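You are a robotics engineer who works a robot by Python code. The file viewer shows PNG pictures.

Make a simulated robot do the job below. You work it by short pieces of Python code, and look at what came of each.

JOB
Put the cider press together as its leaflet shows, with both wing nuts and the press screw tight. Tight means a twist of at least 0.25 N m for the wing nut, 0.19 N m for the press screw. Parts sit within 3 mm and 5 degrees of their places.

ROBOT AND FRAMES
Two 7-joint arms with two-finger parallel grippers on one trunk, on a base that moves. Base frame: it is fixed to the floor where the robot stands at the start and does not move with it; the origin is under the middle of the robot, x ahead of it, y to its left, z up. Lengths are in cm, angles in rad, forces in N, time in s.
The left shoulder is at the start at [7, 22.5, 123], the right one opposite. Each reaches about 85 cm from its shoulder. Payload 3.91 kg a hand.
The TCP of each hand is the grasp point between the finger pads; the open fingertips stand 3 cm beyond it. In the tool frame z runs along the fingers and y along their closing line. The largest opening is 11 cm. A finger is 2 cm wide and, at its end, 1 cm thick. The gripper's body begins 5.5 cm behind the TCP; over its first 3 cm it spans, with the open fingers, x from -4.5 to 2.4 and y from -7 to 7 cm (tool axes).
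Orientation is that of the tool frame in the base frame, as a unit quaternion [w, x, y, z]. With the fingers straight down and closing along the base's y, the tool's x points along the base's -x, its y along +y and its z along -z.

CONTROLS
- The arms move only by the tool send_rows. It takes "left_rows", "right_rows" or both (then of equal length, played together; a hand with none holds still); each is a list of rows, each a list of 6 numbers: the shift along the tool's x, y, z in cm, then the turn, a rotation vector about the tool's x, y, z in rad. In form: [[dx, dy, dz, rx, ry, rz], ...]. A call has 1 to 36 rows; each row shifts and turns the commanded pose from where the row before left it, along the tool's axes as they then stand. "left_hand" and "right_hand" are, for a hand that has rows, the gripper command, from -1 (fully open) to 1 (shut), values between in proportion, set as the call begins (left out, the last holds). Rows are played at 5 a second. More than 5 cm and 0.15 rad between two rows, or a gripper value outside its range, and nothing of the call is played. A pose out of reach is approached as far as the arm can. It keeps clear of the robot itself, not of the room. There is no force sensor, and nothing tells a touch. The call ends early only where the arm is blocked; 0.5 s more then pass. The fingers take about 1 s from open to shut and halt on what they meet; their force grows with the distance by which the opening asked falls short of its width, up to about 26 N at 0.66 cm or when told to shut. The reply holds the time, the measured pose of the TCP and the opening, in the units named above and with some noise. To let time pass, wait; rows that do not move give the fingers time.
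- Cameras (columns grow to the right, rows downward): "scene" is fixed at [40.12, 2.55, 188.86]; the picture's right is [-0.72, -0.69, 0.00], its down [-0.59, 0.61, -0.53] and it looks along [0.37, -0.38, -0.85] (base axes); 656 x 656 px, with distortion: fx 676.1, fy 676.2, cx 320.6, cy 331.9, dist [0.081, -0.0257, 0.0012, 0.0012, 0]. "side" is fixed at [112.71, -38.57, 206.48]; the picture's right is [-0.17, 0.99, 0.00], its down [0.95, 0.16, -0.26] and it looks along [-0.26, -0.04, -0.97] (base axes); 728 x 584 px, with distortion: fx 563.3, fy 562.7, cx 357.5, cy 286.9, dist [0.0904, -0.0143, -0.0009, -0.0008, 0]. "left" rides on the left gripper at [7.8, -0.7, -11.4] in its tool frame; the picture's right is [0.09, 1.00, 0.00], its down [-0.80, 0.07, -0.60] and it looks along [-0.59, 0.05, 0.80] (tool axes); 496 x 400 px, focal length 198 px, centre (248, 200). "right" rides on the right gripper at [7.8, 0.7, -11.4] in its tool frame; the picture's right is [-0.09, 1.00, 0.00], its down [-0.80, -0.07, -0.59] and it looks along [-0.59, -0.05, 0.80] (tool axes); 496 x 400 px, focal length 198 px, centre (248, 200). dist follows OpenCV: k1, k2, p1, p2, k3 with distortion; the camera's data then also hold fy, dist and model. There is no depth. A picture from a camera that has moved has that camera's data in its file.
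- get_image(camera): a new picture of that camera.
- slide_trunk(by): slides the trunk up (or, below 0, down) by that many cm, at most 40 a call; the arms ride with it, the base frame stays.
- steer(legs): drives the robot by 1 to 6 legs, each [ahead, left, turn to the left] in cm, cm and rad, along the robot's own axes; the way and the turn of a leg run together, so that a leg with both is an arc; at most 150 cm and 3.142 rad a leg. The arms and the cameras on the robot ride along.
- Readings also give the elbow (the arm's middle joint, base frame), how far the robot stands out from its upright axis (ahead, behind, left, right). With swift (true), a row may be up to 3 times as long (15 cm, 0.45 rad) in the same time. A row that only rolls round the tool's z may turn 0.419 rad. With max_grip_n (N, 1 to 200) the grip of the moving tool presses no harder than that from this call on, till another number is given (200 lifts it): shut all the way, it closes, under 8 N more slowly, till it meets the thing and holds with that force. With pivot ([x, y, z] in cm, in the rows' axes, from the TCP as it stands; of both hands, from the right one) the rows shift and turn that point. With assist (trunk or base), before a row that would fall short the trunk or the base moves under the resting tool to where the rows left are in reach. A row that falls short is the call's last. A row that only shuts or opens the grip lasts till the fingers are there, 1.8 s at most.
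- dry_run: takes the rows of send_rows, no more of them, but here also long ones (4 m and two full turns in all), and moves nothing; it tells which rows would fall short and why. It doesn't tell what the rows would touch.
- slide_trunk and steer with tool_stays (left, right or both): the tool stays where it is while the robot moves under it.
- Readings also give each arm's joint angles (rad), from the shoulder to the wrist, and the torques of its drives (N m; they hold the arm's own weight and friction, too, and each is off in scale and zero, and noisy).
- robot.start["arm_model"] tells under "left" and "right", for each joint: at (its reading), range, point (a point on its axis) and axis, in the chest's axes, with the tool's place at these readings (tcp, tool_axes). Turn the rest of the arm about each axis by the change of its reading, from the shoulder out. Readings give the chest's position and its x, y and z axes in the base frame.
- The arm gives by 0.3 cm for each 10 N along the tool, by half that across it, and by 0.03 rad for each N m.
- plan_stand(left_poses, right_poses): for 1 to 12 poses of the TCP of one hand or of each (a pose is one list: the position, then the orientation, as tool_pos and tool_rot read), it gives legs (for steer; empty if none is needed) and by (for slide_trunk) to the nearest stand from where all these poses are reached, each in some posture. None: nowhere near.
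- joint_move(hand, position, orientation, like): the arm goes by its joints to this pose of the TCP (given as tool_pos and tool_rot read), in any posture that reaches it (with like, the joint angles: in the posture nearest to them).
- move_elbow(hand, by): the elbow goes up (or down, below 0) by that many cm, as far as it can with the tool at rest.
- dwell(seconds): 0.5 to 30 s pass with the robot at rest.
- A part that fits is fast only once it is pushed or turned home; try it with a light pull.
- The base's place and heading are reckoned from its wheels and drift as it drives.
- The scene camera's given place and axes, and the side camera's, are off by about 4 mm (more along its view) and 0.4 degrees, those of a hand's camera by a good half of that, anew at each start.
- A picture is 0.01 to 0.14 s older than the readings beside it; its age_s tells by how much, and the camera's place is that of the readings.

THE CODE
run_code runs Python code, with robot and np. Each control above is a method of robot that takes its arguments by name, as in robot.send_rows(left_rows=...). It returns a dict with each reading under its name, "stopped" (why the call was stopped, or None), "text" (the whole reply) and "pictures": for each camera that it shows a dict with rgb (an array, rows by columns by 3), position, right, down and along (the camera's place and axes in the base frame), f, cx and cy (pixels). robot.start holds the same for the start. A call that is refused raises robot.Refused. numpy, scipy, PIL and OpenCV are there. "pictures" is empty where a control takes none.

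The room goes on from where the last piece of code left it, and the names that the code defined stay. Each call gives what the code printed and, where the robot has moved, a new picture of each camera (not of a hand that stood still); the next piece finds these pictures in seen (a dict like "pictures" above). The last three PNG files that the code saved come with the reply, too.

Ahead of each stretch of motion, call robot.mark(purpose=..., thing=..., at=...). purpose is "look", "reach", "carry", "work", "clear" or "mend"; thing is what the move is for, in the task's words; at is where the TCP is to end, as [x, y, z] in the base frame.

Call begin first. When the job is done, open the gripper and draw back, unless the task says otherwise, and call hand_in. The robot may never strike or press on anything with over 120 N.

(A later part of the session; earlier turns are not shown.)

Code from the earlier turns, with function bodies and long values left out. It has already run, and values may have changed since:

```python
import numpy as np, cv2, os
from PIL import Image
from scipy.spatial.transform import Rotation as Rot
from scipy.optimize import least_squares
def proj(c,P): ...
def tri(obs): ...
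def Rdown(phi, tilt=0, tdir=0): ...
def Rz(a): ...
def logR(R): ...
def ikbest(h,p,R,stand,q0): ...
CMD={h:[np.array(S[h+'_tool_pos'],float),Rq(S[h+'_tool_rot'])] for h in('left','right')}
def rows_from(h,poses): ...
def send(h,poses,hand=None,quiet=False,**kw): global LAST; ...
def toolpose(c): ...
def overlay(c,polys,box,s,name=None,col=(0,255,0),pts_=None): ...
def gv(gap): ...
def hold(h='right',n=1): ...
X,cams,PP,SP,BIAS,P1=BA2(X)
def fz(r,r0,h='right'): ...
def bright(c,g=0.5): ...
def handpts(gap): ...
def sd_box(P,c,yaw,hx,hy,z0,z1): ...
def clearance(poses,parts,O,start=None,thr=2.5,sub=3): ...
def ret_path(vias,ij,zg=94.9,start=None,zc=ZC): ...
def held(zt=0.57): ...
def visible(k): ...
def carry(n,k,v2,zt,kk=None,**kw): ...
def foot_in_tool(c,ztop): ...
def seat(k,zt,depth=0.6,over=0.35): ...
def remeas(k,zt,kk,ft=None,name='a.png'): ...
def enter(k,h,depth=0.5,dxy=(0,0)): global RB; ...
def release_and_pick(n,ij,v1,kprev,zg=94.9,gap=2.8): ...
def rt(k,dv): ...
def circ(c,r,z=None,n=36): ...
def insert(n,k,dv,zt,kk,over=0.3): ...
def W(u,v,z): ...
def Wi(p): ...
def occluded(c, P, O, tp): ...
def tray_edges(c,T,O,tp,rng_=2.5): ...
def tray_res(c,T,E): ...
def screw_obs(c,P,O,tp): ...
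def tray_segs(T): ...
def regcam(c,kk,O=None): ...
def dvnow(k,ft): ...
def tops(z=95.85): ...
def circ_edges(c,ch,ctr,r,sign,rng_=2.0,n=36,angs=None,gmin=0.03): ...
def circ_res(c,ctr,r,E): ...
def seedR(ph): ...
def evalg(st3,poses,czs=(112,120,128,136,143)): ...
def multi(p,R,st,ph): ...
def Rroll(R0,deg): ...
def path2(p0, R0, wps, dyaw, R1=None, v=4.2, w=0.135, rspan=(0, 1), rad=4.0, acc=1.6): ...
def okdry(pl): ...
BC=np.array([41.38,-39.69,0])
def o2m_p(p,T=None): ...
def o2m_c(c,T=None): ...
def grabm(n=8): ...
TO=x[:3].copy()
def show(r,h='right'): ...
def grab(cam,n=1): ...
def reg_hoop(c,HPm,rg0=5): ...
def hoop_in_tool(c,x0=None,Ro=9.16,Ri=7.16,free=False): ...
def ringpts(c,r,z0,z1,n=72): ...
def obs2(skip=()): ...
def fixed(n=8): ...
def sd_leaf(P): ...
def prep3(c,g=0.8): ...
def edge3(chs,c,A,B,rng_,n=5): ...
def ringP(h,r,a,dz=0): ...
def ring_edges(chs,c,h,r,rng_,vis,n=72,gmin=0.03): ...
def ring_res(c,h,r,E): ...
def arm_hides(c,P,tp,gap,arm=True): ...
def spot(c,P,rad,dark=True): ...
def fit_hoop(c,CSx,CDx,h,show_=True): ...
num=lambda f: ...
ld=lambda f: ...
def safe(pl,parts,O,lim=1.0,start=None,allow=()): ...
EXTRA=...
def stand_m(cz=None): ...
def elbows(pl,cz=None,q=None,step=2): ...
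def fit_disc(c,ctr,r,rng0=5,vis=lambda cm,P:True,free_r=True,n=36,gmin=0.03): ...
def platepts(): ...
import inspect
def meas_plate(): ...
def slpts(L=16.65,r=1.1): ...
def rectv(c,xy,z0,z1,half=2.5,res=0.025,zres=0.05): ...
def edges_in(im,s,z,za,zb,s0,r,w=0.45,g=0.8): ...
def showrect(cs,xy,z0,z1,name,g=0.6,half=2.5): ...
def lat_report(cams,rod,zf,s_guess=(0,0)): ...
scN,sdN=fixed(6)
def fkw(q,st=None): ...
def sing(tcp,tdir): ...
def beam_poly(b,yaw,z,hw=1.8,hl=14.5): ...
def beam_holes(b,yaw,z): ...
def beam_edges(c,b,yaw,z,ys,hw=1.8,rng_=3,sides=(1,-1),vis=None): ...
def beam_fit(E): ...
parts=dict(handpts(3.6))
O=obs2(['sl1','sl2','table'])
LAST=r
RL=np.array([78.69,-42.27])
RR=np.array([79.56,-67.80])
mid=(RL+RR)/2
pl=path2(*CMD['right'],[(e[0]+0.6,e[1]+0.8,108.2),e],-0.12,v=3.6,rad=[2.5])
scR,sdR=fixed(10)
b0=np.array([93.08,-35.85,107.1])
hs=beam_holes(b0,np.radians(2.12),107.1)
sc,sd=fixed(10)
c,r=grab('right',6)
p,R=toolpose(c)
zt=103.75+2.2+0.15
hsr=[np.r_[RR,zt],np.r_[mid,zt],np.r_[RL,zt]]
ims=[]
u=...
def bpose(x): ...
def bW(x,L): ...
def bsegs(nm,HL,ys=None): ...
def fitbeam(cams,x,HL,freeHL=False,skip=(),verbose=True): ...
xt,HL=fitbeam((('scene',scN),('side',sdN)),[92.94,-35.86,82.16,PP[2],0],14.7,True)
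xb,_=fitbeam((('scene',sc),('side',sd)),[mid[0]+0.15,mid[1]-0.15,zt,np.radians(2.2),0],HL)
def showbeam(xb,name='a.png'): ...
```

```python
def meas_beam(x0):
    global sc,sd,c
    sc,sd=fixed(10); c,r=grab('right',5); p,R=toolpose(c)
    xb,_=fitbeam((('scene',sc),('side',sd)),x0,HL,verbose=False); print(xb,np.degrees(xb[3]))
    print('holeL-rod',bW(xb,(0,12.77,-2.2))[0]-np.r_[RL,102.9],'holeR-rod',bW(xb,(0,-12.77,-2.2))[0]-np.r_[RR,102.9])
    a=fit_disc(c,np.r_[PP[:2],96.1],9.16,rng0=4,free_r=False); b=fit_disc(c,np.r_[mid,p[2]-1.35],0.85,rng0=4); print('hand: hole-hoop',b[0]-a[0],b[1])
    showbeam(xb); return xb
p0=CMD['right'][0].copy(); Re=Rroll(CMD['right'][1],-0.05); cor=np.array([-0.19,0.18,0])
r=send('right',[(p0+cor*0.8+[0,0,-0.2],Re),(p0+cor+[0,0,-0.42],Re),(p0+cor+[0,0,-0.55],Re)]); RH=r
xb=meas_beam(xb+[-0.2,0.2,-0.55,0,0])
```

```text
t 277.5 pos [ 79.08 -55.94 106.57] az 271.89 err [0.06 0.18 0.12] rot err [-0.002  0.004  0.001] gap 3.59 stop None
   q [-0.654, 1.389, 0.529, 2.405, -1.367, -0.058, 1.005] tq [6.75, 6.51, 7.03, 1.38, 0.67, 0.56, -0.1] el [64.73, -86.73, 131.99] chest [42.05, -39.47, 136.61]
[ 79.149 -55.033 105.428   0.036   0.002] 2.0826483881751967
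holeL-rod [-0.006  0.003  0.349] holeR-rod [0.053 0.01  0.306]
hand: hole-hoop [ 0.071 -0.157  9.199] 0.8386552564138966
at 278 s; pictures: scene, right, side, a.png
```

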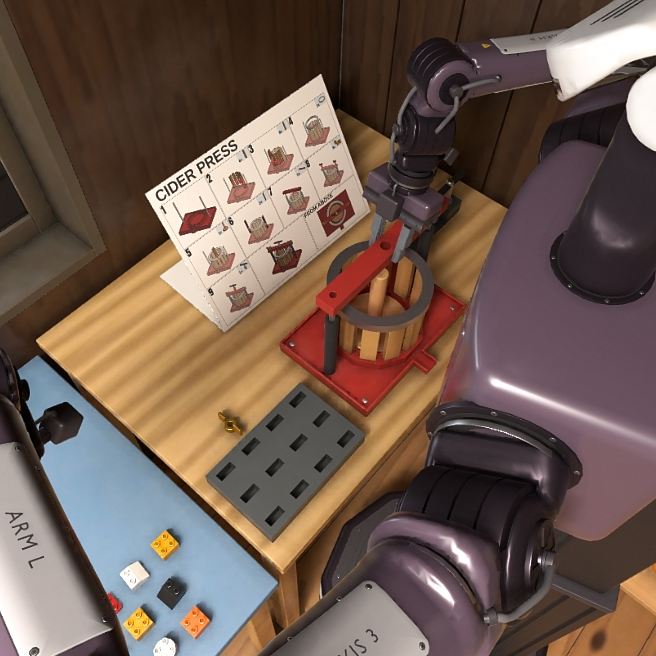

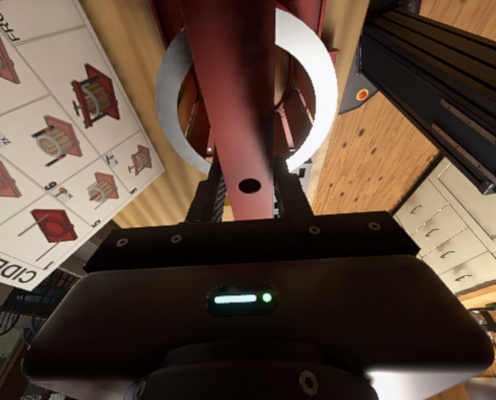

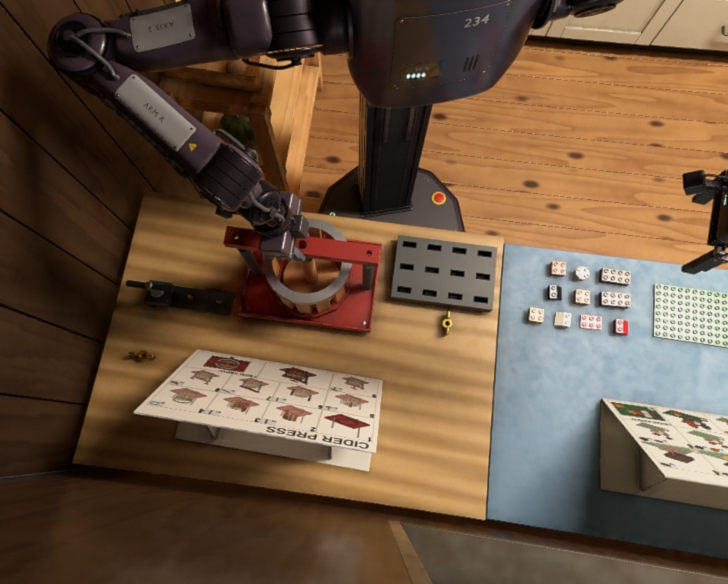

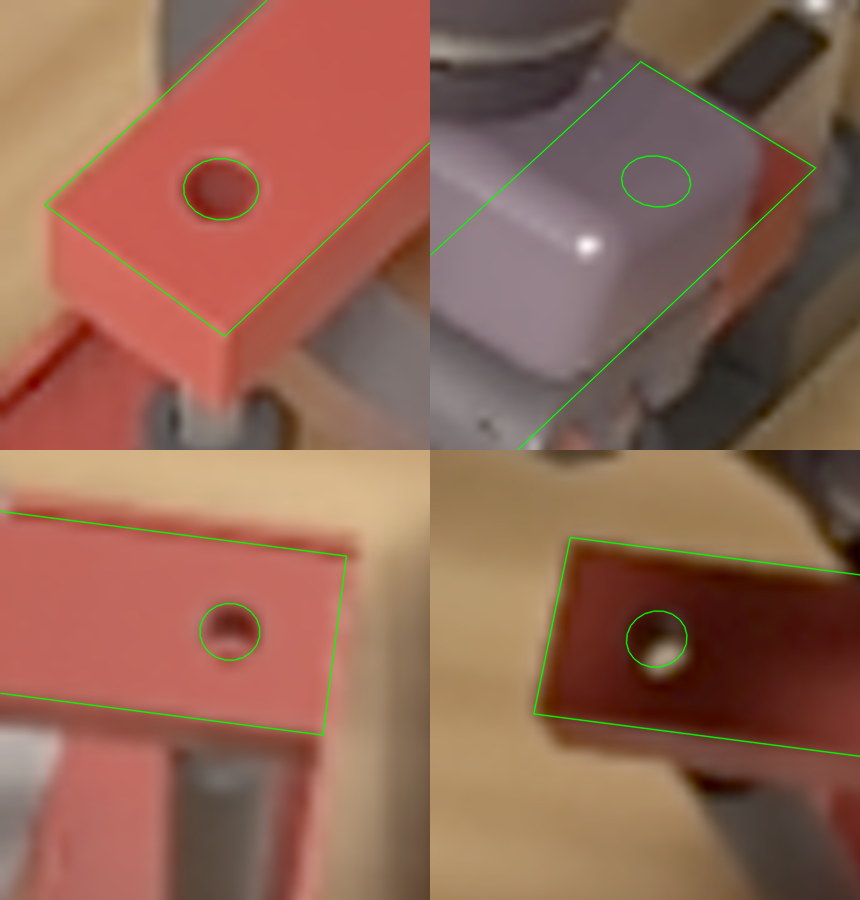

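```python
p0=CMD['right'][0].copy(); cor=np.array([-0.02,0.0,0])
r=send('right',[(p0+cor+[0,0,-0.25],Re),(p0+cor+[0,0,-0.5],Re),(p0+cor+[0,0,-0.8],Re)]); print('fz',fz(r,RH))
xb=meas_beam(xb+[0,0,-0.75,0,0])
```

```text
t 278.4 pos [ 78.91 -55.89 105.7 ] az 271.88 err [-0.09  0.22  0.05] rot err [-0.004  0.006  0.002] gap 3.59 stop None
   q [-0.665, 1.388, 0.504, 2.396, -1.344, -0.08, 0.988] tq [7.07, 6.57, 7.29, 2.03, 0.65, 0.64, -0.14] el [64.46, -86.59, 131.81] chest [42.06, -39.47, 136.61]
fz -1.3
[ 79.023 -55.081 104.592   0.036   0.   ] 2.0690291840701627
holeL-rod [-0.128 -0.049 -0.507] holeR-rod [-0.076 -0.043 -0.51 ]
hand: hole-hoop [-0.069 -0.205  8.405] 0.8394775857059462
at 278 s; pictures: scene, right, side, a.png
```

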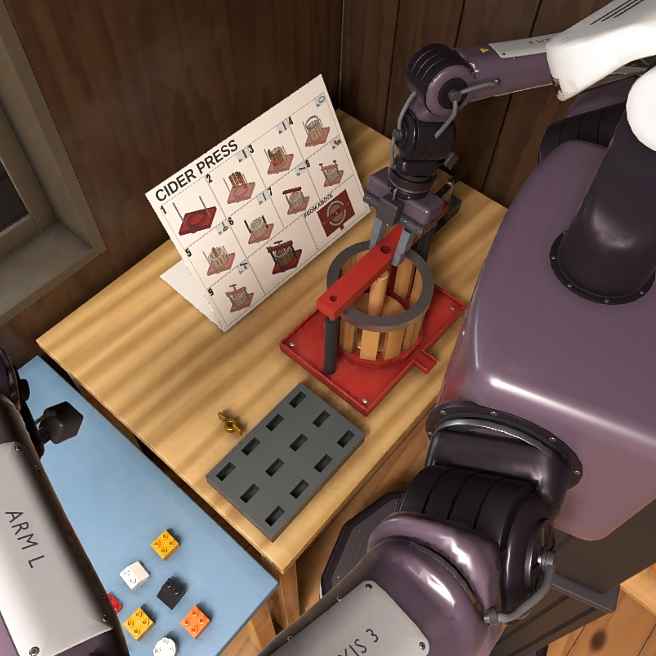

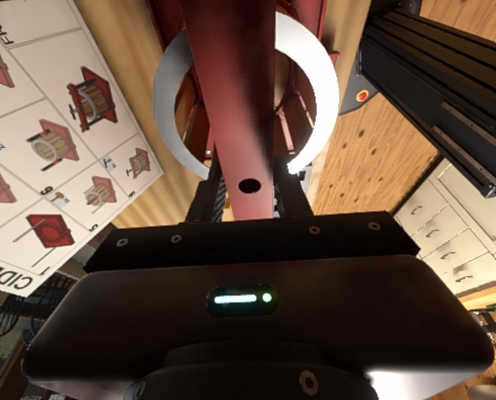

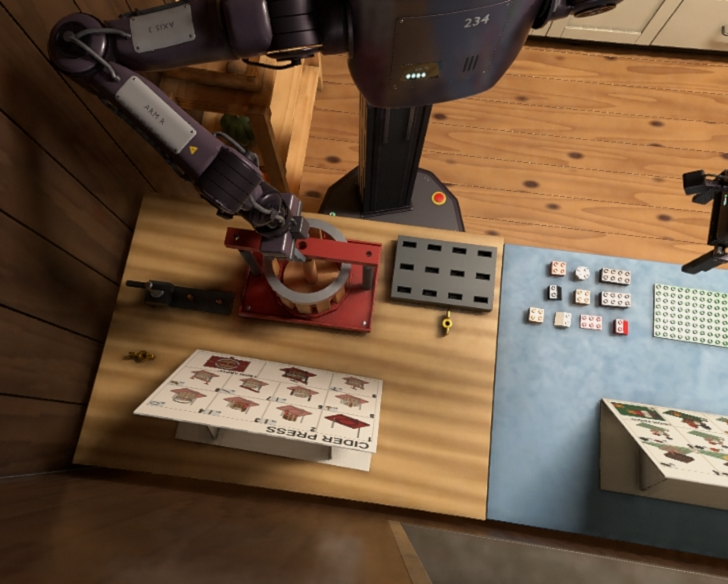

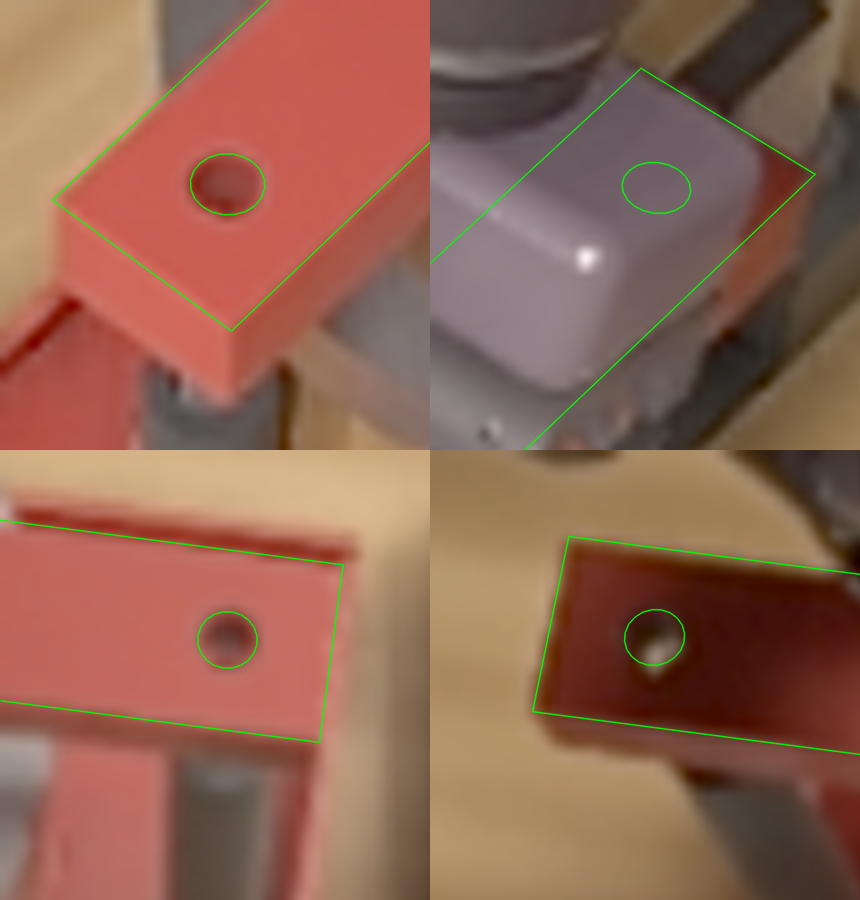

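```python
p0=CMD['right'][0].copy(); cor=np.array([0.05,0.02,0])
pl=[(p0+cor+[0,0,-z],Re) for z in (0.5,1.3,2.1,2.7,3.05)]
r=send('right',pl); r1=r; print('fz',fz(r,RH))
if fz(r,RH)<8:
    r=send('right',[(p0+cor+[0,0,-3.5],Re),(p0+cor+[0,0,-3.85],Re)]); print('fz',fz(r,r1))
xb=meas_beam(np.r_[79.1,-55.04,101.15,xb[3],0])
```

```text
t 279.8 pos [ 79.07 -55.93 102.92] az 271.96 err [0.02 0.17 0.32] rot err [-0.004  0.005  0.003] gap 3.59 stop None
   q [-0.695, 1.431, 0.386, 2.346, -1.204, -0.141, 0.93] tq [6.82, 6.44, 7.4, 3.01, 0.58, 0.55, -0.08] el [65.19, -86.74, 132.8] chest [42.05, -39.47, 136.61]
fz -1.7
t 280.6 pos [ 79.01 -55.85 102.41] az 271.90 err [-0.04  0.24  0.61] rot err [-0.001  0.003  0.001] gap 3.59 stop None
   q [-0.695, 1.452, 0.36, 2.332, -1.169, -0.145, 0.923] tq [5.39, 6.65, 4.2, 0.87, 0.44, 0.31, -0.05] el [65.29, -86.3, 133.13] chest [41.88, -39.43, 136.85]
fz 9.3
[ 79.13  -55.032 101.07    0.037   0.008] 2.1142420593937166
holeL-rod [-0.032  0.017 -3.923] holeR-rod [ 0.04   0.025 -4.136]
hand: hole-hoop [ 0.05  -0.107  4.866] 0.8376044384417985
at 281 s; pictures: scene, right, side, a.png
```

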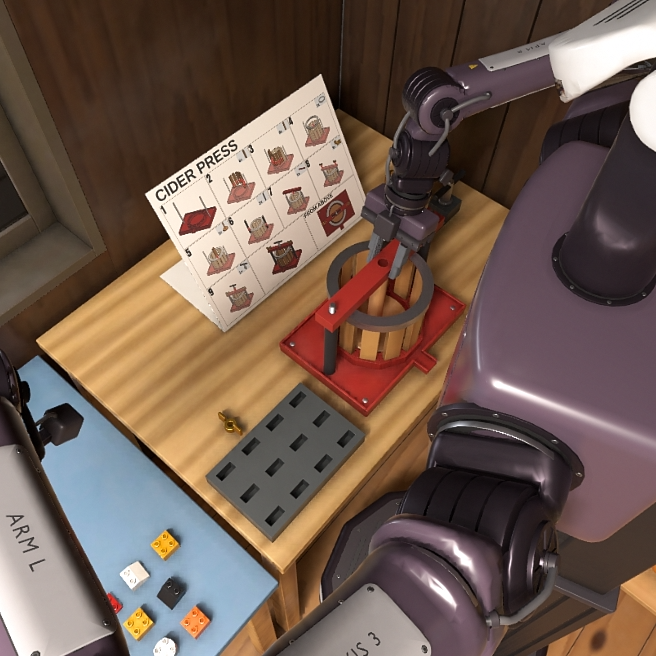

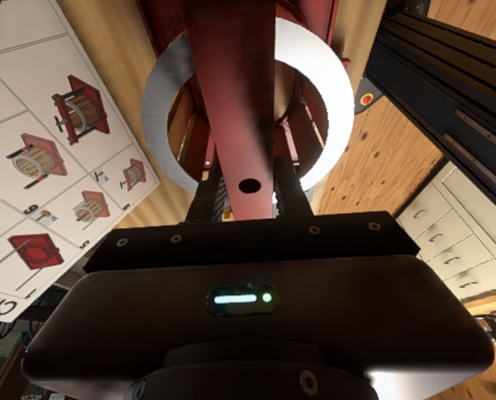

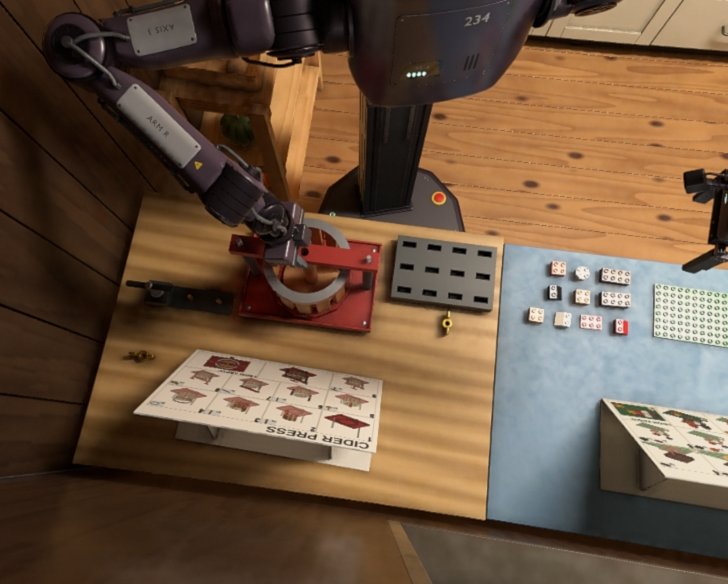

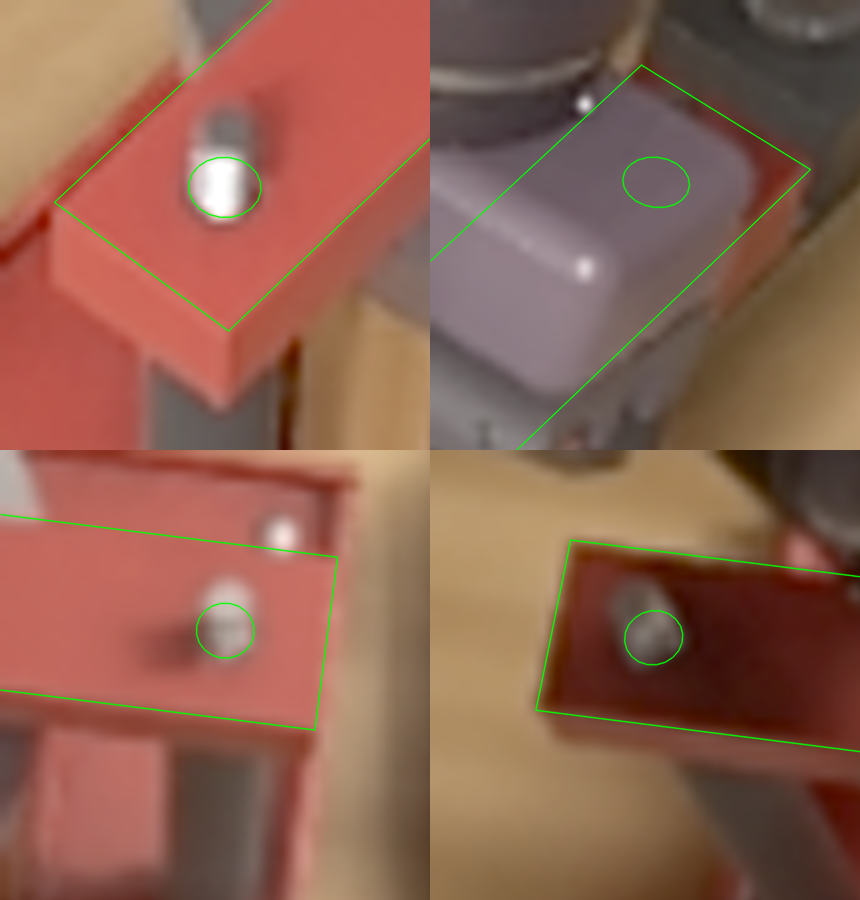

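```python
BEAM=np.array([79.125,-55.035,101.12]); BYAW=np.radians(2.03)
EXTRA['beam']=lambda P:sd_box(P,BEAM,BYAW,1.8,14.75,98.92,101.12)
EXTRA['rack']=lambda P:sd_box(P,[72.5,-25.3],PP[2],8.0,12.0,80,82.96)
p0=CMD['right'][0].copy(); R0=CMD['right'][1].copy(); pa=p0+[0,0,0.45]
nL=np.array(P1['nutL']); Rn=Rdown(362)
pl0=[(pa,R0)]*3
pl1=path2(pa,R0,[(79.1,-56,108),(84.5,-36,107.5),(84.2,-23,101),(84.2,-23,92)],90,R1=Rn,v=3.8,rad=[3,8,5],rspan=(0.05,0.9))
O=obs2(['sl1','sl2'])
print(clearance(pl0+pl1,handpts(5.2),O,None,3,3)); okdry(pl1)
q=np.array(LAST['right_joint angles'])
print(LAST["right joints allow a turn about the tool's z of"])
for dz in (0,):
    pq,Rq,_=fkw(q); print(pq)
    for like in ([2.0,1.45,-2.3,2.33,-1.17,-0.14,0.92],[1.6,1.45,-1.9,2.33,-1.17,-0.14,0.92]):
        qq,m,el=ikbest('right',pa+[0,0,5.5],R0,stand_m(),np.array(like)); print(np.round(qq,2),m,el)
```

```text
{('fing', 'beam'): (0.69, 2), ('fing', 'stem'): (1.3, 0), ('fing', 'rodL'): (1.85, 10)}
17 every row is in reach
[2.094, -3.84]
[ 78.703 -55.866 102.641]
[ 2.34  1.71 -2.45  2.4  -1.34 -0.01  1.01] 0.11653074454182602 [ 63.717 -86.904 133.833]
[ 2.34  1.71 -2.45  2.4  -1.34 -0.01  1.01] 0.11653072158176479 [ 63.717 -86.904 133.833]
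at 281 s; pictures: scene, side
```

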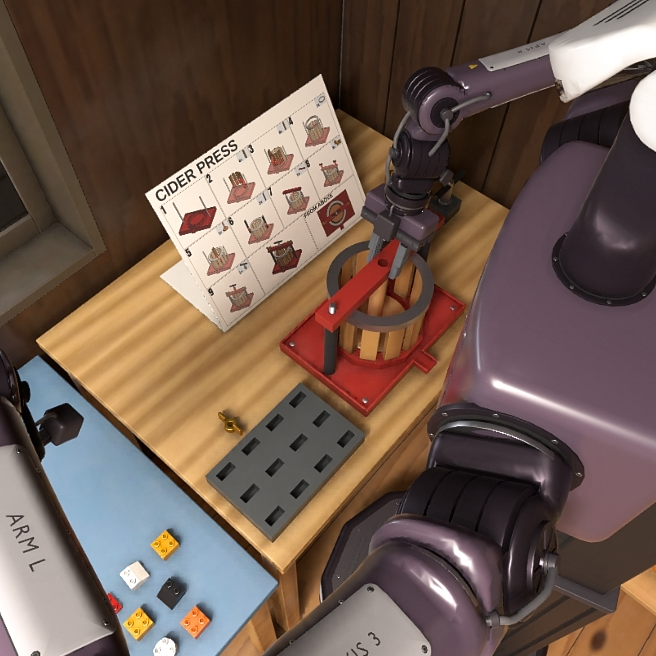

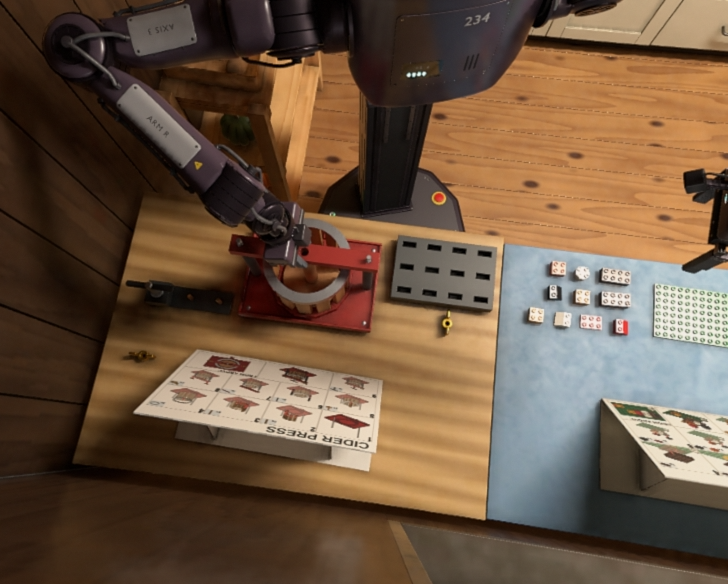

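```python
hov=np.array([84.15,-23.1,88.0])
pl1=path2(pa,R0,[(79.1,-56,108),(84.5,-36,107.5),(hov[0],hov[1],101),hov],90,R1=Rn,v=3.8,rad=[3,8,5],rspan=(0.08,0.85))
g=hov-[0,0,4.9]
pl3=path2(g,Rn,[(g[0],g[1],106.5),(78.7,-42.3,108),(78.7,-42.3,106.5)],178,v=4.5,rad=[8,1],w=0.3)
okdry(pl1+[(g,Rn)]+pl3)
safe(pl0+pl1,handpts(5.6),O,lim=0.8)
robot.mark(purpose='clear',thing='beam',at=[79.1,-56,108])
r=send('right',pl0,hand=gv(5.6)); assert r['right_finger_gap']>5.0
robot.mark(purpose='reach',thing='left wing nut',at=[84.1,-22.85,83.2])
r=send('right',pl1)
sc,sd=fixed(6); c,r=grab('right',8); p,R=toolpose(c); print(p)
u=proj(c,nL)[0]; overlay(bright(c,0.7),[circ(nL,1.05,81.25,20)],(u[0]-40,u[1]-50,u[0]+40,u[1]+40),11,'a.png')
xb,_=fitbeam((('scene',sc),('side',sd)),np.r_[BEAM,BYAW,0],HL,skip=(('scene','holeL'),('side','holeL')),verbose=False); print(xb); showbeam(xb,'b.png')
```

```text
33 right hand would fall short: row 9, 10, 11, 12, 13, 14, 15, 16, 17, 18, 19, 20, 21, 22, 23, 24, 25, 26, 27, 28, 29, 30, 31 (row 9: joint 1, 2 at its end (1 is at the shoulder); short by 0.8 cm and 0.035 rad; another posture of the arm reaches the last pose; with assist the robot looks for a place from which the rows are in reach)
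clearance {('fing', 'beam'): (0.89, 2), ('fing', 'stem'): (1.48, 0), ('fing', 'rodL'): (1.78, 10)}
21 every row is in reach
Traceback (most recent call last):
  File "code123", line 8, in <module>
    r=send('right',pl0,hand=gv(5.6)); assert r['right_finger_gap']>5.0
  File "code12", line 36, in send
    if not quiet or r['stopped']: show(r,h)
                                  ~~~~^^^^^
  File "code63", line 19, in show
    p=o2m_p(r[h+'_tool_pos']);R=Rz(TO[2])@Rq(r[h+'_tool_rot'])
                                          ~~^^^^^^^^^^^^^^^^^^
TypeError: 'numpy.ndarray' object is not callable
at 281 s; pictures: scene, right, side
```

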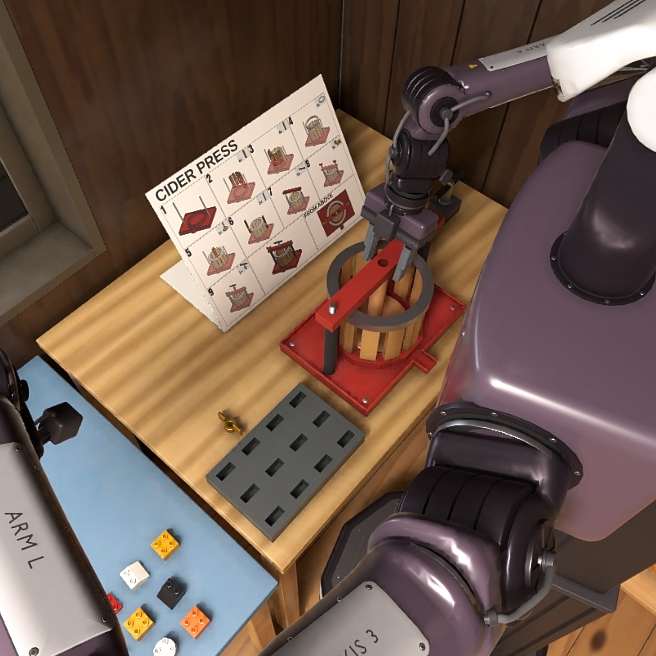

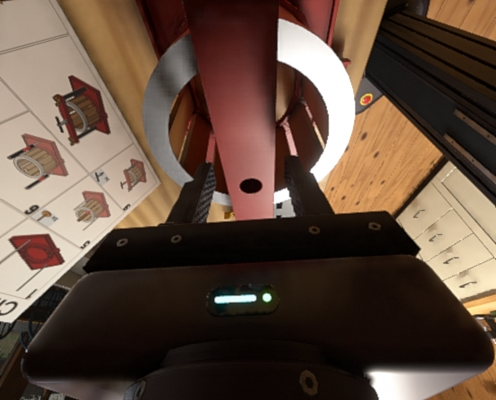

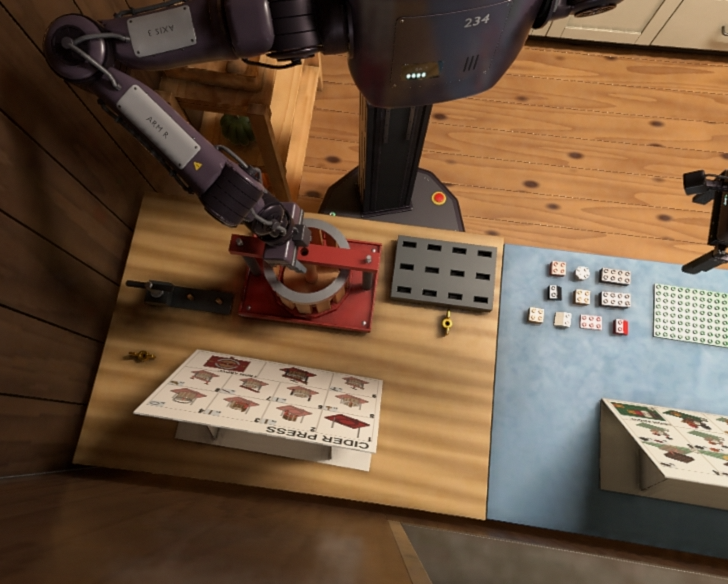

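```python
def Rq(q): return Rot.from_quat([q[1],q[2],q[3],q[0]]).as_matrix()
show(LAST,'right')
pa=CMD['right'][0].copy(); R0=CMD['right'][1].copy()
V={}
for nm,(w,rs) in {'a':([(79.1,-56,108),(84.5,-36,107.5)],(0.08,0.85)),'b':([(79.1,-56,107.5),(84.5,-36,107.2)],(0.06,0.9)),'c':([(79.1,-56,107.5),(87,-50,107),(86,-34,106)],(0.08,0.85)),'d':([(79.1,-56,107.5),(85,-53,107.2),(86,-34,106)],(0.07,0.6))}.items():
    V[nm]=path2(pa,R0,w+[(hov[0],hov[1],101),hov],90,R1=Rn,v=3.8,rad=[3,6,6,5],rspan=rs)
    print(nm,end=' '); okdry(V[nm]); print(nm,end=' '); okdry(V[nm]+[(g,Rn)])
```

```text
t 281.2 pos [ 79.1  -56.01 102.31] az 271.97 err [0.05 0.09 0.06] rot err [-0.001  0.005  0.003] gap 5.59 stop None
   q [-0.695, 1.442, 0.368, 2.335, -1.183, -0.145, 0.922] tq [5.06, 6.35, 5.89, 2.13, 0.29, 0.33, -0.09] el [65.24, -86.76, 132.99] chest [42.01, -39.42, 136.63]
a 18 right hand would fall short: row 9, 10, 11, 12, 13, 14, 15, 16, 17, 18 (row 9: joint 1, 2 at its end (1 is at the shoulder); short by 0.7 cm and 0.035 rad; another posture of the arm reaches the last pose; with assist the robot looks for a place from which the rows are in reach)
a 19 right hand would fall short: row 9, 10, 11, 12, 13, 14, 15, 16, 17, 18, 19 (row 9: joint 1, 2 at its end (1 is at the shoulder); short by 0.7 cm and 0.035 rad; another posture of the arm reaches the last pose; with assist the robot looks for a place from which the rows are in reach)
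b 17 right hand would fall short: row 9, 10, 11, 12, 13, 14, 15, 16, 17 (row 9: joint 1, 2 at its end (1 is at the shoulder); short by 2.5 cm and 0.122 rad; another posture of the arm reaches the last pose; with assist the robot looks for a place from which the rows are in reach)
b 18 right hand would fall short: row 9, 10, 11, 12, 13, 14, 15, 16, 17, 18 (row 9: joint 1, 2 at its end (1 is at the shoulder); short by 2.5 cm and 0.122 rad; another posture of the arm reaches the last pose; with assist the robot looks for a place from which the rows are in reach)
c 18 right hand would fall short: row 9, 10, 11, 12, 13, 14, 15, 16, 17, 18 (row 9: joint 1, 2 at its end (1 is at the shoulder); short by 0.5 cm and 0.017 rad; another posture of the arm reaches the last pose; with assist the robot looks for a place from which the rows are in reach)
c 19 right hand would fall short: row 9, 10, 11, 12, 13, 14, 15, 16, 17, 18, 19 (row 9: joint 1, 2 at its end (1 is at the shoulder); short by 0.5 cm and 0.017 rad; another posture of the arm reaches the last pose; with assist the robot looks for a place from which the rows are in reach)
d 21 right hand would fall short: row 12, 13, 14, 15, 16, 17, 18, 19, 20, 21 (row 12: joint 1, 2 at its end (1 is at the shoulder); short by 1.2 cm and 0.07 rad; another posture of the arm reaches the last pose; with assist the robot looks for a place from which the rows are in reach)
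d 22 right hand would fall short: row 12, 13, 14, 15, 16, 17, 18, 19, 20, 21, 22 (row 12: joint 1, 2 at its end (1 is at the shoulder); short by 1.2 cm and 0.07 rad; another posture of the arm reaches the last pose; with assist the robot looks for a place from which the rows are in reach)
at 281 s; pictures: scene, side
```

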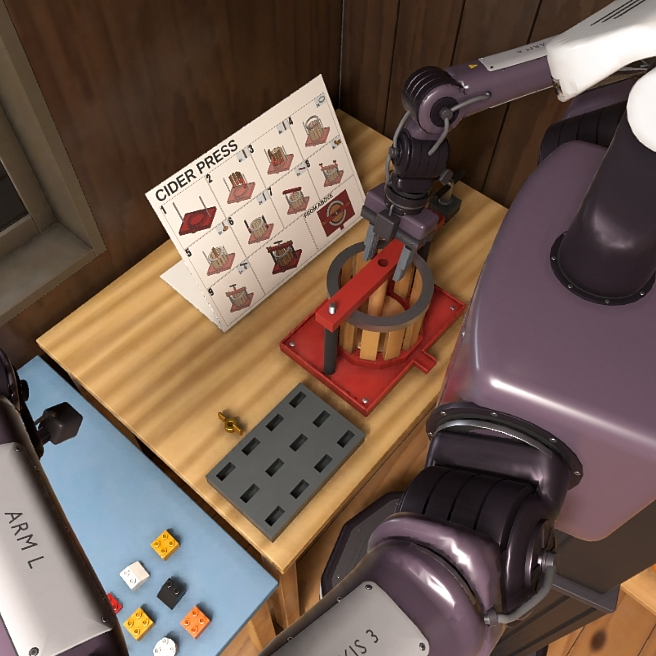

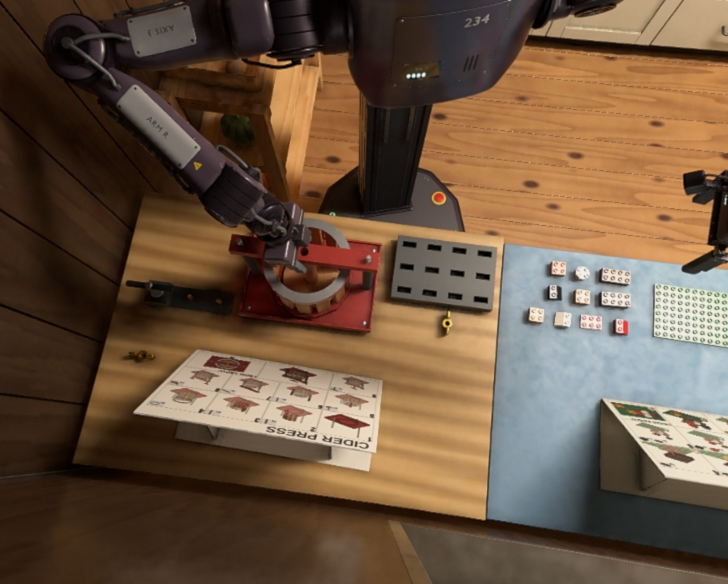

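```python
def dry(pl): return 'every row is in reach' in robot.dry_run(right_rows=rows_from('right',pl))['text']
res={}
for zz in (107.2,108.5):
  for wx,wy in ((79.5,-46),(84.5,-36),(85,-48)):
    out=[]
    for v in (2.6,3.2,3.8):
      for rs in ((0.07,0.6),(0.07,0.85),(0.2,0.95)):
        pl=path2(pa,R0,[(79.1,-56,zz),(wx,wy,zz),(84.2,-27,104),(hov[0],hov[1],98),hov],90,R1=Rn,v=v,rad=[3,6,6,4],rspan=rs)
        ok=dry(pl); res[(zz,wx,wy,v,rs)]=(ok,pl); out.append('%d%s'%(len(pl),'+' if ok else '-'))
    print(zz,wx,wy,out)
print(dry(hold(n=1)+V['a']),dry(hold(n=2)+V['a']),dry(hold(n=3)+V['a']))
```

```text
107.2 79.5 -46 ['23-', '21-', '21-', '22-', '19-', '19-', '21-', '18-', '18-']
107.2 84.5 -36 ['23-', '21-', '21-', '22-', '19-', '19-', '21-', '18-', '18-']
107.2 85 -48 ['24-', '21-', '21-', '22-', '19-', '19-', '21-', '18-', '18-']
108.5 79.5 -46 ['24-', '22-', '22-', '22-', '19-', '19-', '21-', '18-', '18-']
108.5 84.5 -36 ['24-', '22-', '22-', '22-', '19-', '19-', '21-', '18-', '19-']
108.5 85 -48 ['24-', '22-', '22-', '22-', '19-', '20-', '21-', '18-', '19-']
False False False
at 281 s; pictures: scene, side
```

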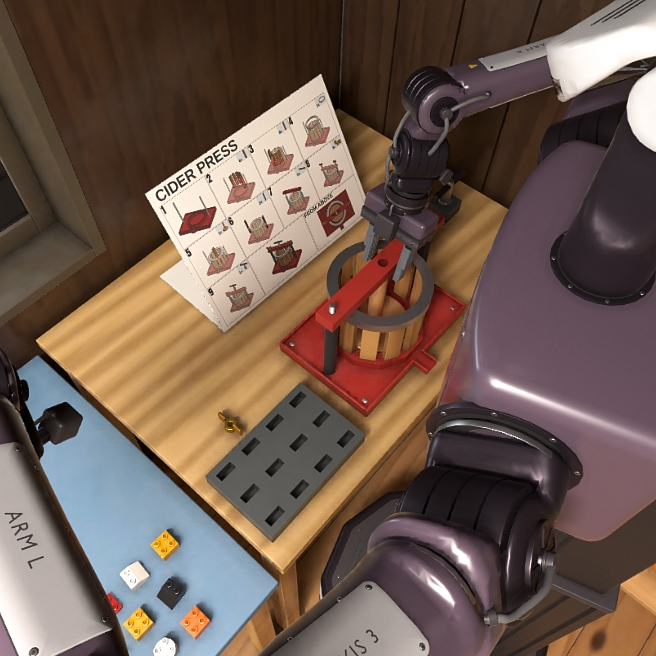

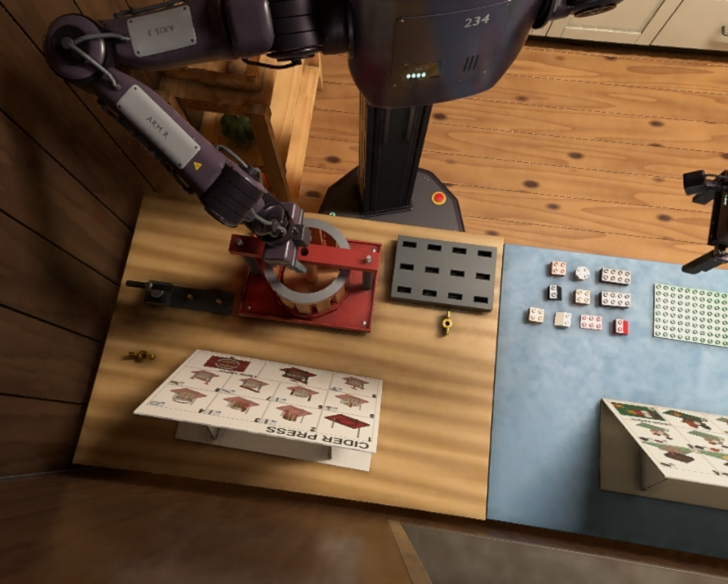

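```python
qn=np.array(LAST['right_joint angles'])
A=np.array([79.6,-55.2,110.5]); RA=Rroll(R0,8)
lift=path2(pa,R0,[(79.1,-56,107),A],8,v=3.5,rad=[2],rspan=(0.45,1)); okdry(lift)
qa,m,el=ikbest('right',A,RA,stand_m(),qn); print(np.round(qa,2),m)
for B,az in (([80,-52,110.5],290),([82,-46,110.5],310),([84,-36,110.5],340),([84.2,-26,110.5],362)):
    B=np.array(B,float); RBb=Rdown(az)
    qb,m,el=ikbest('right',B,RBb,stand_m(),np.array([1.9,0.8,-2.1,2.2,-1.2,0,0.8])); 
    tr=[fkw(qa+(qb-qa)*s_) for s_ in np.linspace(0,1,9)]
    print(B,np.round(qb,2),round(m,2)); print('   ',[tuple(np.round(t_[0]).astype(int).tolist())+(int(np.degrees(np.arccos(-t_[1][2,2]))),) for t_ in tr]); print('    el',[tuple(np.round(t_[2][3]).astype(int).tolist()) for t_ in tr])
```

```text
5 every row is in reach
[-1.04  1.53  1.03  2.39 -1.36  0.13  0.96] 0.10736953263774426
[ 80.  -52.  110.5] [ 2.13  1.15 -2.19  2.39 -1.35  0.08  1.17] 0.12
code126:9: RuntimeWarning: invalid value encountered in arccos
  print(B,np.round(qb,2),round(m,2)); print('   ',[tuple(np.round(t_[0]).astype(int).tolist())+(int(np.degrees(np.arccos(-t_[1][2,2]))),) for t_ in tr]); print('    el',[tuple(np.round(t_[2][3]).astype(int).tolist()) for t_ in tr])
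Traceback (most recent call last):
  File "code126", line 9, in <module>
    print(B,np.round(qb,2),round(m,2)); print('   ',[tuple(np.round(t_[0]).astype(int).tolist())+(int(np.degrees(np.arccos(-t_[1][2,2]))),) for t_ in tr]); print('    el',[tuple(np.round(t_[2][3]).astype(int).tolist()) for t_ in tr])
                                                                                                  ~~~^^^^^^^^^^^^^^^^^^^^^^^^^^^^^^^^^^^^
ValueError: cannot convert float NaN to integer
at 281 s; pictures: scene, side
```

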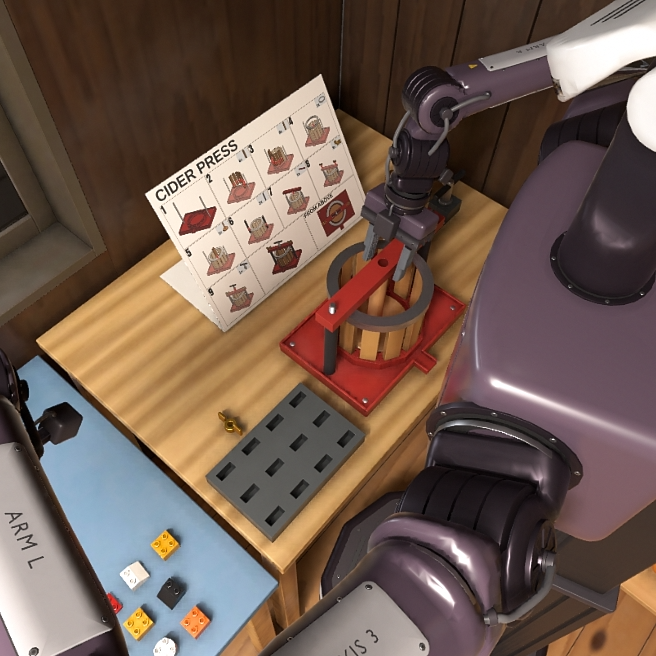

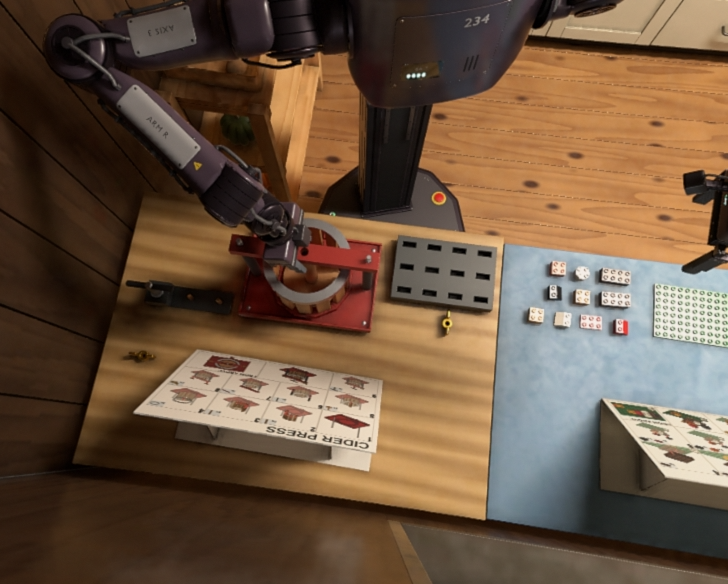

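```python
def swing(qa,qb,n=9):
    tr=[fkw(qa+(qb-qa)*s_) for s_ in np.linspace(0,1,n)]
    print('   ',[tuple(np.round(t_[0]).astype(int).tolist())+(int(np.degrees(np.arccos(np.clip(-t_[1][2,2],-1,1)))),) for t_ in tr]); print('    el',[tuple(np.round(t_[2][3]).astype(int).tolist()) for t_ in tr])
    return tr
for B,az in (([80,-54,110.5],285),([82,-46,110.5],310),([84,-36,110.5],340),([84.2,-26,110.5],362)):
    B=np.array(B,float); RBb=Rdown(az)
    qb,m,el=ikbest('right',B,RBb,stand_m(),np.array([1.9,0.8,-2.1,2.2,-1.2,0,0.8])); 
    print(B,np.round(qb,2),round(m,2)); swing(qa,qb)
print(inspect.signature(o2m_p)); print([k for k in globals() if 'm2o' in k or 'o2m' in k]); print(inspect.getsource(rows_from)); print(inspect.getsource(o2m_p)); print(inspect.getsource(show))
```

```text
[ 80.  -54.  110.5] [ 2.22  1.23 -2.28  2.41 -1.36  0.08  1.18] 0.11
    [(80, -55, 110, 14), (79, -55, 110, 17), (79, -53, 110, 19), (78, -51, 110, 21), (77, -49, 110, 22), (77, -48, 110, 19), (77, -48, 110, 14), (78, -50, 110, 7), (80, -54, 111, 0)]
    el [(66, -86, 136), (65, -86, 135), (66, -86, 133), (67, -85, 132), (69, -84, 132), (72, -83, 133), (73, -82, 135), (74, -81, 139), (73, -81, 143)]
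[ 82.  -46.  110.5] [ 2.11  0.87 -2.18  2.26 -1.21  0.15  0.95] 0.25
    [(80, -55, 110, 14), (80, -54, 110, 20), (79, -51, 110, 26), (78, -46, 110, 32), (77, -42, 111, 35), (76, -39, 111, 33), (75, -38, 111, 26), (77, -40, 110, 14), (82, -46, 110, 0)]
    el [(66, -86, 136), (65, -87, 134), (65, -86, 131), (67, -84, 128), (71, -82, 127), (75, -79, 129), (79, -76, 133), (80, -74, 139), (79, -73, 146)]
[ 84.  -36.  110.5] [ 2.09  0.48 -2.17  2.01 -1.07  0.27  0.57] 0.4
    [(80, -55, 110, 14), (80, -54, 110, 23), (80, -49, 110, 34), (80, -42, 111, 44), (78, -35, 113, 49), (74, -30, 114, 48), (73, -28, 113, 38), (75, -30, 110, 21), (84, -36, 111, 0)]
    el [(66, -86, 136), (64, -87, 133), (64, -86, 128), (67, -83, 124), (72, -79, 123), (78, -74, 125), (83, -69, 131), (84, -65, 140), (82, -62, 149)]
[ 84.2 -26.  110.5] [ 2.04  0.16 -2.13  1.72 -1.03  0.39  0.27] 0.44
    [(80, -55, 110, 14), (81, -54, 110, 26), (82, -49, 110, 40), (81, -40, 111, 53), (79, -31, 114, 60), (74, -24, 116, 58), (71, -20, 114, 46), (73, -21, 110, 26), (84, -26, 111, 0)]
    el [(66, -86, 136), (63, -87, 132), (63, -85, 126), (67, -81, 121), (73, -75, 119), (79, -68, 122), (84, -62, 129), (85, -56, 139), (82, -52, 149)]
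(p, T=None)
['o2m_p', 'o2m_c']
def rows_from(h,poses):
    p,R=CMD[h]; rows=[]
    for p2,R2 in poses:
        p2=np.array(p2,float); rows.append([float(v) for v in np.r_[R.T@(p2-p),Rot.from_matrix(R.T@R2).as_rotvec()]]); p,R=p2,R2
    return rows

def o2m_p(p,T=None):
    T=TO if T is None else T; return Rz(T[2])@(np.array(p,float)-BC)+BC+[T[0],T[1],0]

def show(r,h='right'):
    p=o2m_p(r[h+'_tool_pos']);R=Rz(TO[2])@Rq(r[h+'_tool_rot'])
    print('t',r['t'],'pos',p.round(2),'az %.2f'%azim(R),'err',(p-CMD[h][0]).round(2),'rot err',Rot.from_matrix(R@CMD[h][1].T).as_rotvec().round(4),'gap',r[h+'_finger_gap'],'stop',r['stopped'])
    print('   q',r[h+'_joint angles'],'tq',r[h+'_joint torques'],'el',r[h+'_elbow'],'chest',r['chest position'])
at 281 s; pictures: none, as the robot has not moved
```

```python
def ik_j1(p,R,j1,seed):
    def f(x):
        a,b,_=fkw(np.r_[j1,x]); return np.r_[(a-p)/30,logR(R@b.T)]
    s_=least_squares(f,seed[1:]); return np.r_[j1,s_.x],s_.cost
for B,ln in (([80,-45,110.5],22),([81,-42,110.5],25),([82,-42,110.5],28)):
    for j1 in (1.0,1.3):
        B=np.array(B,float); RBb=Rdown(305,ln,100)
        qb,cst=ik_j1(B,RBb,j1,np.array([1.1,1.1,-1.2,2.3,-1.3,0.1,0.9]))
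        print(B,ln,np.round(qb,2),'%.0e'%cst); swing(qa,qb,7)
```

```text
[ 80.  -45.  110.5] 22 [ 1.    1.27 -1.01  2.33 -1.33  0.04  0.73] 7e-24
    [(80, -55, 110, 14), (80, -55, 110, 17), (80, -53, 110, 19), (80, -51, 110, 22), (80, -49, 110, 24), (80, -46, 110, 24), (80, -45, 110, 21)]
    el [(66, -86, 136), (65, -87, 135), (65, -86, 133), (66, -86, 132), (68, -85, 131), (71, -83, 131), (73, -82, 132)]
[ 80.  -45.  110.5] 22 [ 1.3   1.31 -1.35  2.34 -1.24  0.07  0.75] 5e-29
    [(80, -55, 110, 14), (80, -54, 110, 17), (80, -52, 110, 21), (80, -50, 110, 24), (80, -47, 110, 25), (80, -46, 110, 25), (80, -45, 110, 21)]
    el [(66, -86, 136), (65, -86, 135), (66, -86, 133), (67, -85, 132), (69, -84, 132), (71, -83, 133), (73, -82, 135)]
[ 81.  -42.  110.5] 25 [ 1.    1.18 -1.02  2.27 -1.32  0.02  0.74] 5e-25
    [(80, -55, 110, 14), (80, -55, 110, 17), (81, -53, 110, 21), (81, -50, 110, 25), (81, -47, 110, 27), (81, -44, 110, 27), (81, -42, 110, 24)]
    el [(66, -86, 136), (65, -87, 135), (65, -86, 132), (66, -85, 130), (69, -84, 129), (72, -82, 129), (75, -80, 131)]
[ 81.  -42.  110.5] 25 [ 1.3   1.22 -1.36  2.28 -1.19  0.07  0.76] 1e-30
    [(80, -55, 110, 14), (80, -54, 110, 18), (81, -52, 110, 23), (81, -49, 110, 27), (81, -45, 110, 29), (80, -43, 111, 28), (81, -42, 111, 24)]
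    el [(66, -86, 136), (65, -87, 135), (66, -86, 133), (67, -85, 131), (70, -84, 130), (73, -82, 131), (75, -81, 134)]
[ 82.  -42.  110.5] 28 [ 1.    1.22 -1.04  2.24 -1.24  0.06  0.68] 5e-24
    [(80, -55, 110, 14), (80, -55, 110, 18), (81, -53, 110, 22), (81, -50, 110, 26), (82, -47, 110, 29), (82, -44, 110, 29), (82, -42, 110, 27)]
    el [(66, -86, 136), (65, -87, 135), (65, -86, 133), (66, -86, 131), (68, -84, 130), (71, -83, 130), (74, -81, 131)]
[ 82.  -42.  110.5] 28 [ 1.3   1.26 -1.38  2.25 -1.13  0.1   0.71] 1e-28
    [(80, -55, 110, 14), (80, -54, 110, 19), (81, -52, 110, 24), (81, -49, 110, 28), (81, -46, 110, 30), (81, -43, 111, 30), (82, -42, 111, 27)]
    el [(66, -86, 136), (65, -87, 135), (66, -86, 133), (67, -85, 131), (69, -84, 131), (72, -83, 132), (74, -81, 134)]
at 281 s; pictures: none, as the robot has not moved
```

```python
def jmove(p,R,like):
    global LAST
    po=Rz(-TO[2])@(np.array(p,float)-BC-[TO[0],TO[1],0])+BC; qx=Rot.from_matrix(Rz(-TO[2])@R).as_quat()
    assert np.linalg.norm(o2m_p(po)-p)<1e-6
    r=robot.joint_move(hand='right',position=[float(v) for v in po],orientation=[float(v) for v in (qx[3],qx[0],qx[1],qx[2])],like=[float(v) for v in like])
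    LAST=r; CMD['right']=[np.array(p,float),R.copy()]; show(r,'right'); return r
B=np.array([80,-45,110.5]); RBb=Rdown(305,22,100)
qb,_=ik_j1(B,RBb,1.3,np.array([1.1,1.1,-1.2,2.3,-1.3,0.1,0.9]))
safe(lift,handpts(5.6),O,lim=0.8)
r=send('right',lift)
qa=np.array(r['right_joint angles']); tr=swing(qa,qb,7); assert min(t_[0][2] for t_ in tr)>108.5
robot.mark(purpose='reach',thing='left wing nut',at=[84.1,-22.85,83.2])
r=jmove(B,RBb,qb); print(r['text'][:300])
pl1=path2(B,RBb,[(84,-27,106),(hov[0],hov[1],98),hov],57,R1=Rn,v=3.8,rad=[8,4],rspan=(0.0,0.8),acc=2.2)
g=hov-[0,0,4.9]
okdry(pl1+[(g,Rn)])
safe(pl1,handpts(5.6),O,lim=1.5)
r=send('right',pl1)
sc,sd=fixed(6); c,r=grab('right',8); p,R=toolpose(c); print(p)
u=proj(c,nL)[0]; overlay(bright(c,0.7),[circ(nL,1.05,81.25,20)],(u[0]-40,u[1]-50,u[0]+40,u[1]+40),11,'a.png')
xb,_=fitbeam((('scene',sc),('side',sd)),np.r_[BEAM,BYAW,0],HL,skip=(('scene','holeL'),('side','holeL')),verbose=False); print(xb); showbeam(xb,'b.png')
```

```text
clearance {('fing', 'beam'): (0.89, 0), ('fing', 'stem'): (1.76, 0)}
5 every row is in reach
t 282.6 pos [ 79.61 -54.89 110.89] az 280.04 err [0.01 0.31 0.39] rot err [-0.003 -0.002  0.002] gap 5.59 stop None
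   q [-0.529, 1.499, 0.553, 2.417, -1.417, 0.12, 0.979] tq [6.83, 7.73, 5.77, 0.07, 0.32, 0.47, -0.06] el [66.64, -86.45, 135.15] chest [41.99, -39.4, 136.63]
    [(79, -55, 111, 14), (79, -53, 111, 18), (79, -51, 111, 21), (79, -49, 111, 23), (79, -47, 111, 24), (80, -46, 111, 23), (80, -45, 110, 21)]
    el [(66, -86, 135), (66, -86, 134), (67, -86, 133), (68, -85, 132), (70, -84, 132), (72, -83, 133), (73, -82, 135)]
t 286.8 pos [ 80.1  -45.05 110.57] az 306.45 err [ 0.1  -0.05  0.07] rot err [-0.001  0.004 -0.003] gap 5.59 stop None
   q [1.229, 1.306, -1.264, 2.363, -1.26, 0.061, 0.768] tq [10.33, 2.36, 6.46, 0.54, 0.6, 0.45, -0.07] el [73.72, -81.72, 133.95] chest [42.06, -39.45, 136.78]
t: 286.8
left_tool_pos: [71.95, 8.69, 123.55]
left_tool_rot: [0.001, -0.672, 0.741, -0.002]
left_finger_gap: 11.01
left_joint angles: [2.649, 0.941, -2.557, 1.85, -1.396, 0.52, -2.923]
left_joint torques: [13.89, -10.6, 7.82, -2.25, 0.03, 0.22, -0.1]
left_elbow: [42.27, 10.21, 152.41]
right_tool_pos
14 every row is in reach
clearance {('fing', 'rodL'): (2.55, 2)}
13 every row is in reach
t 290.3 pos [ 84.21 -23.03  88.01] az 1.88 err [0.06 0.07 0.01] rot err [ 0.002  0.004 -0.002] gap 5.59 stop None
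   q [1.384, 0.003, -2.114, 1.211, -0.995, 0.005, -0.007] tq [18.75, -1.32, 6.23, -0.66, 0.03, 0.38, -0.06] el [82.7, -47.26, 130.32] chest [42.02, -39.17, 136.85]
[ 84.337 -23.03   87.963]
[ 79.124 -55.036 101.103   0.036   0.003]
at 290 s; pictures: scene, right, side, a.png, b.png
```

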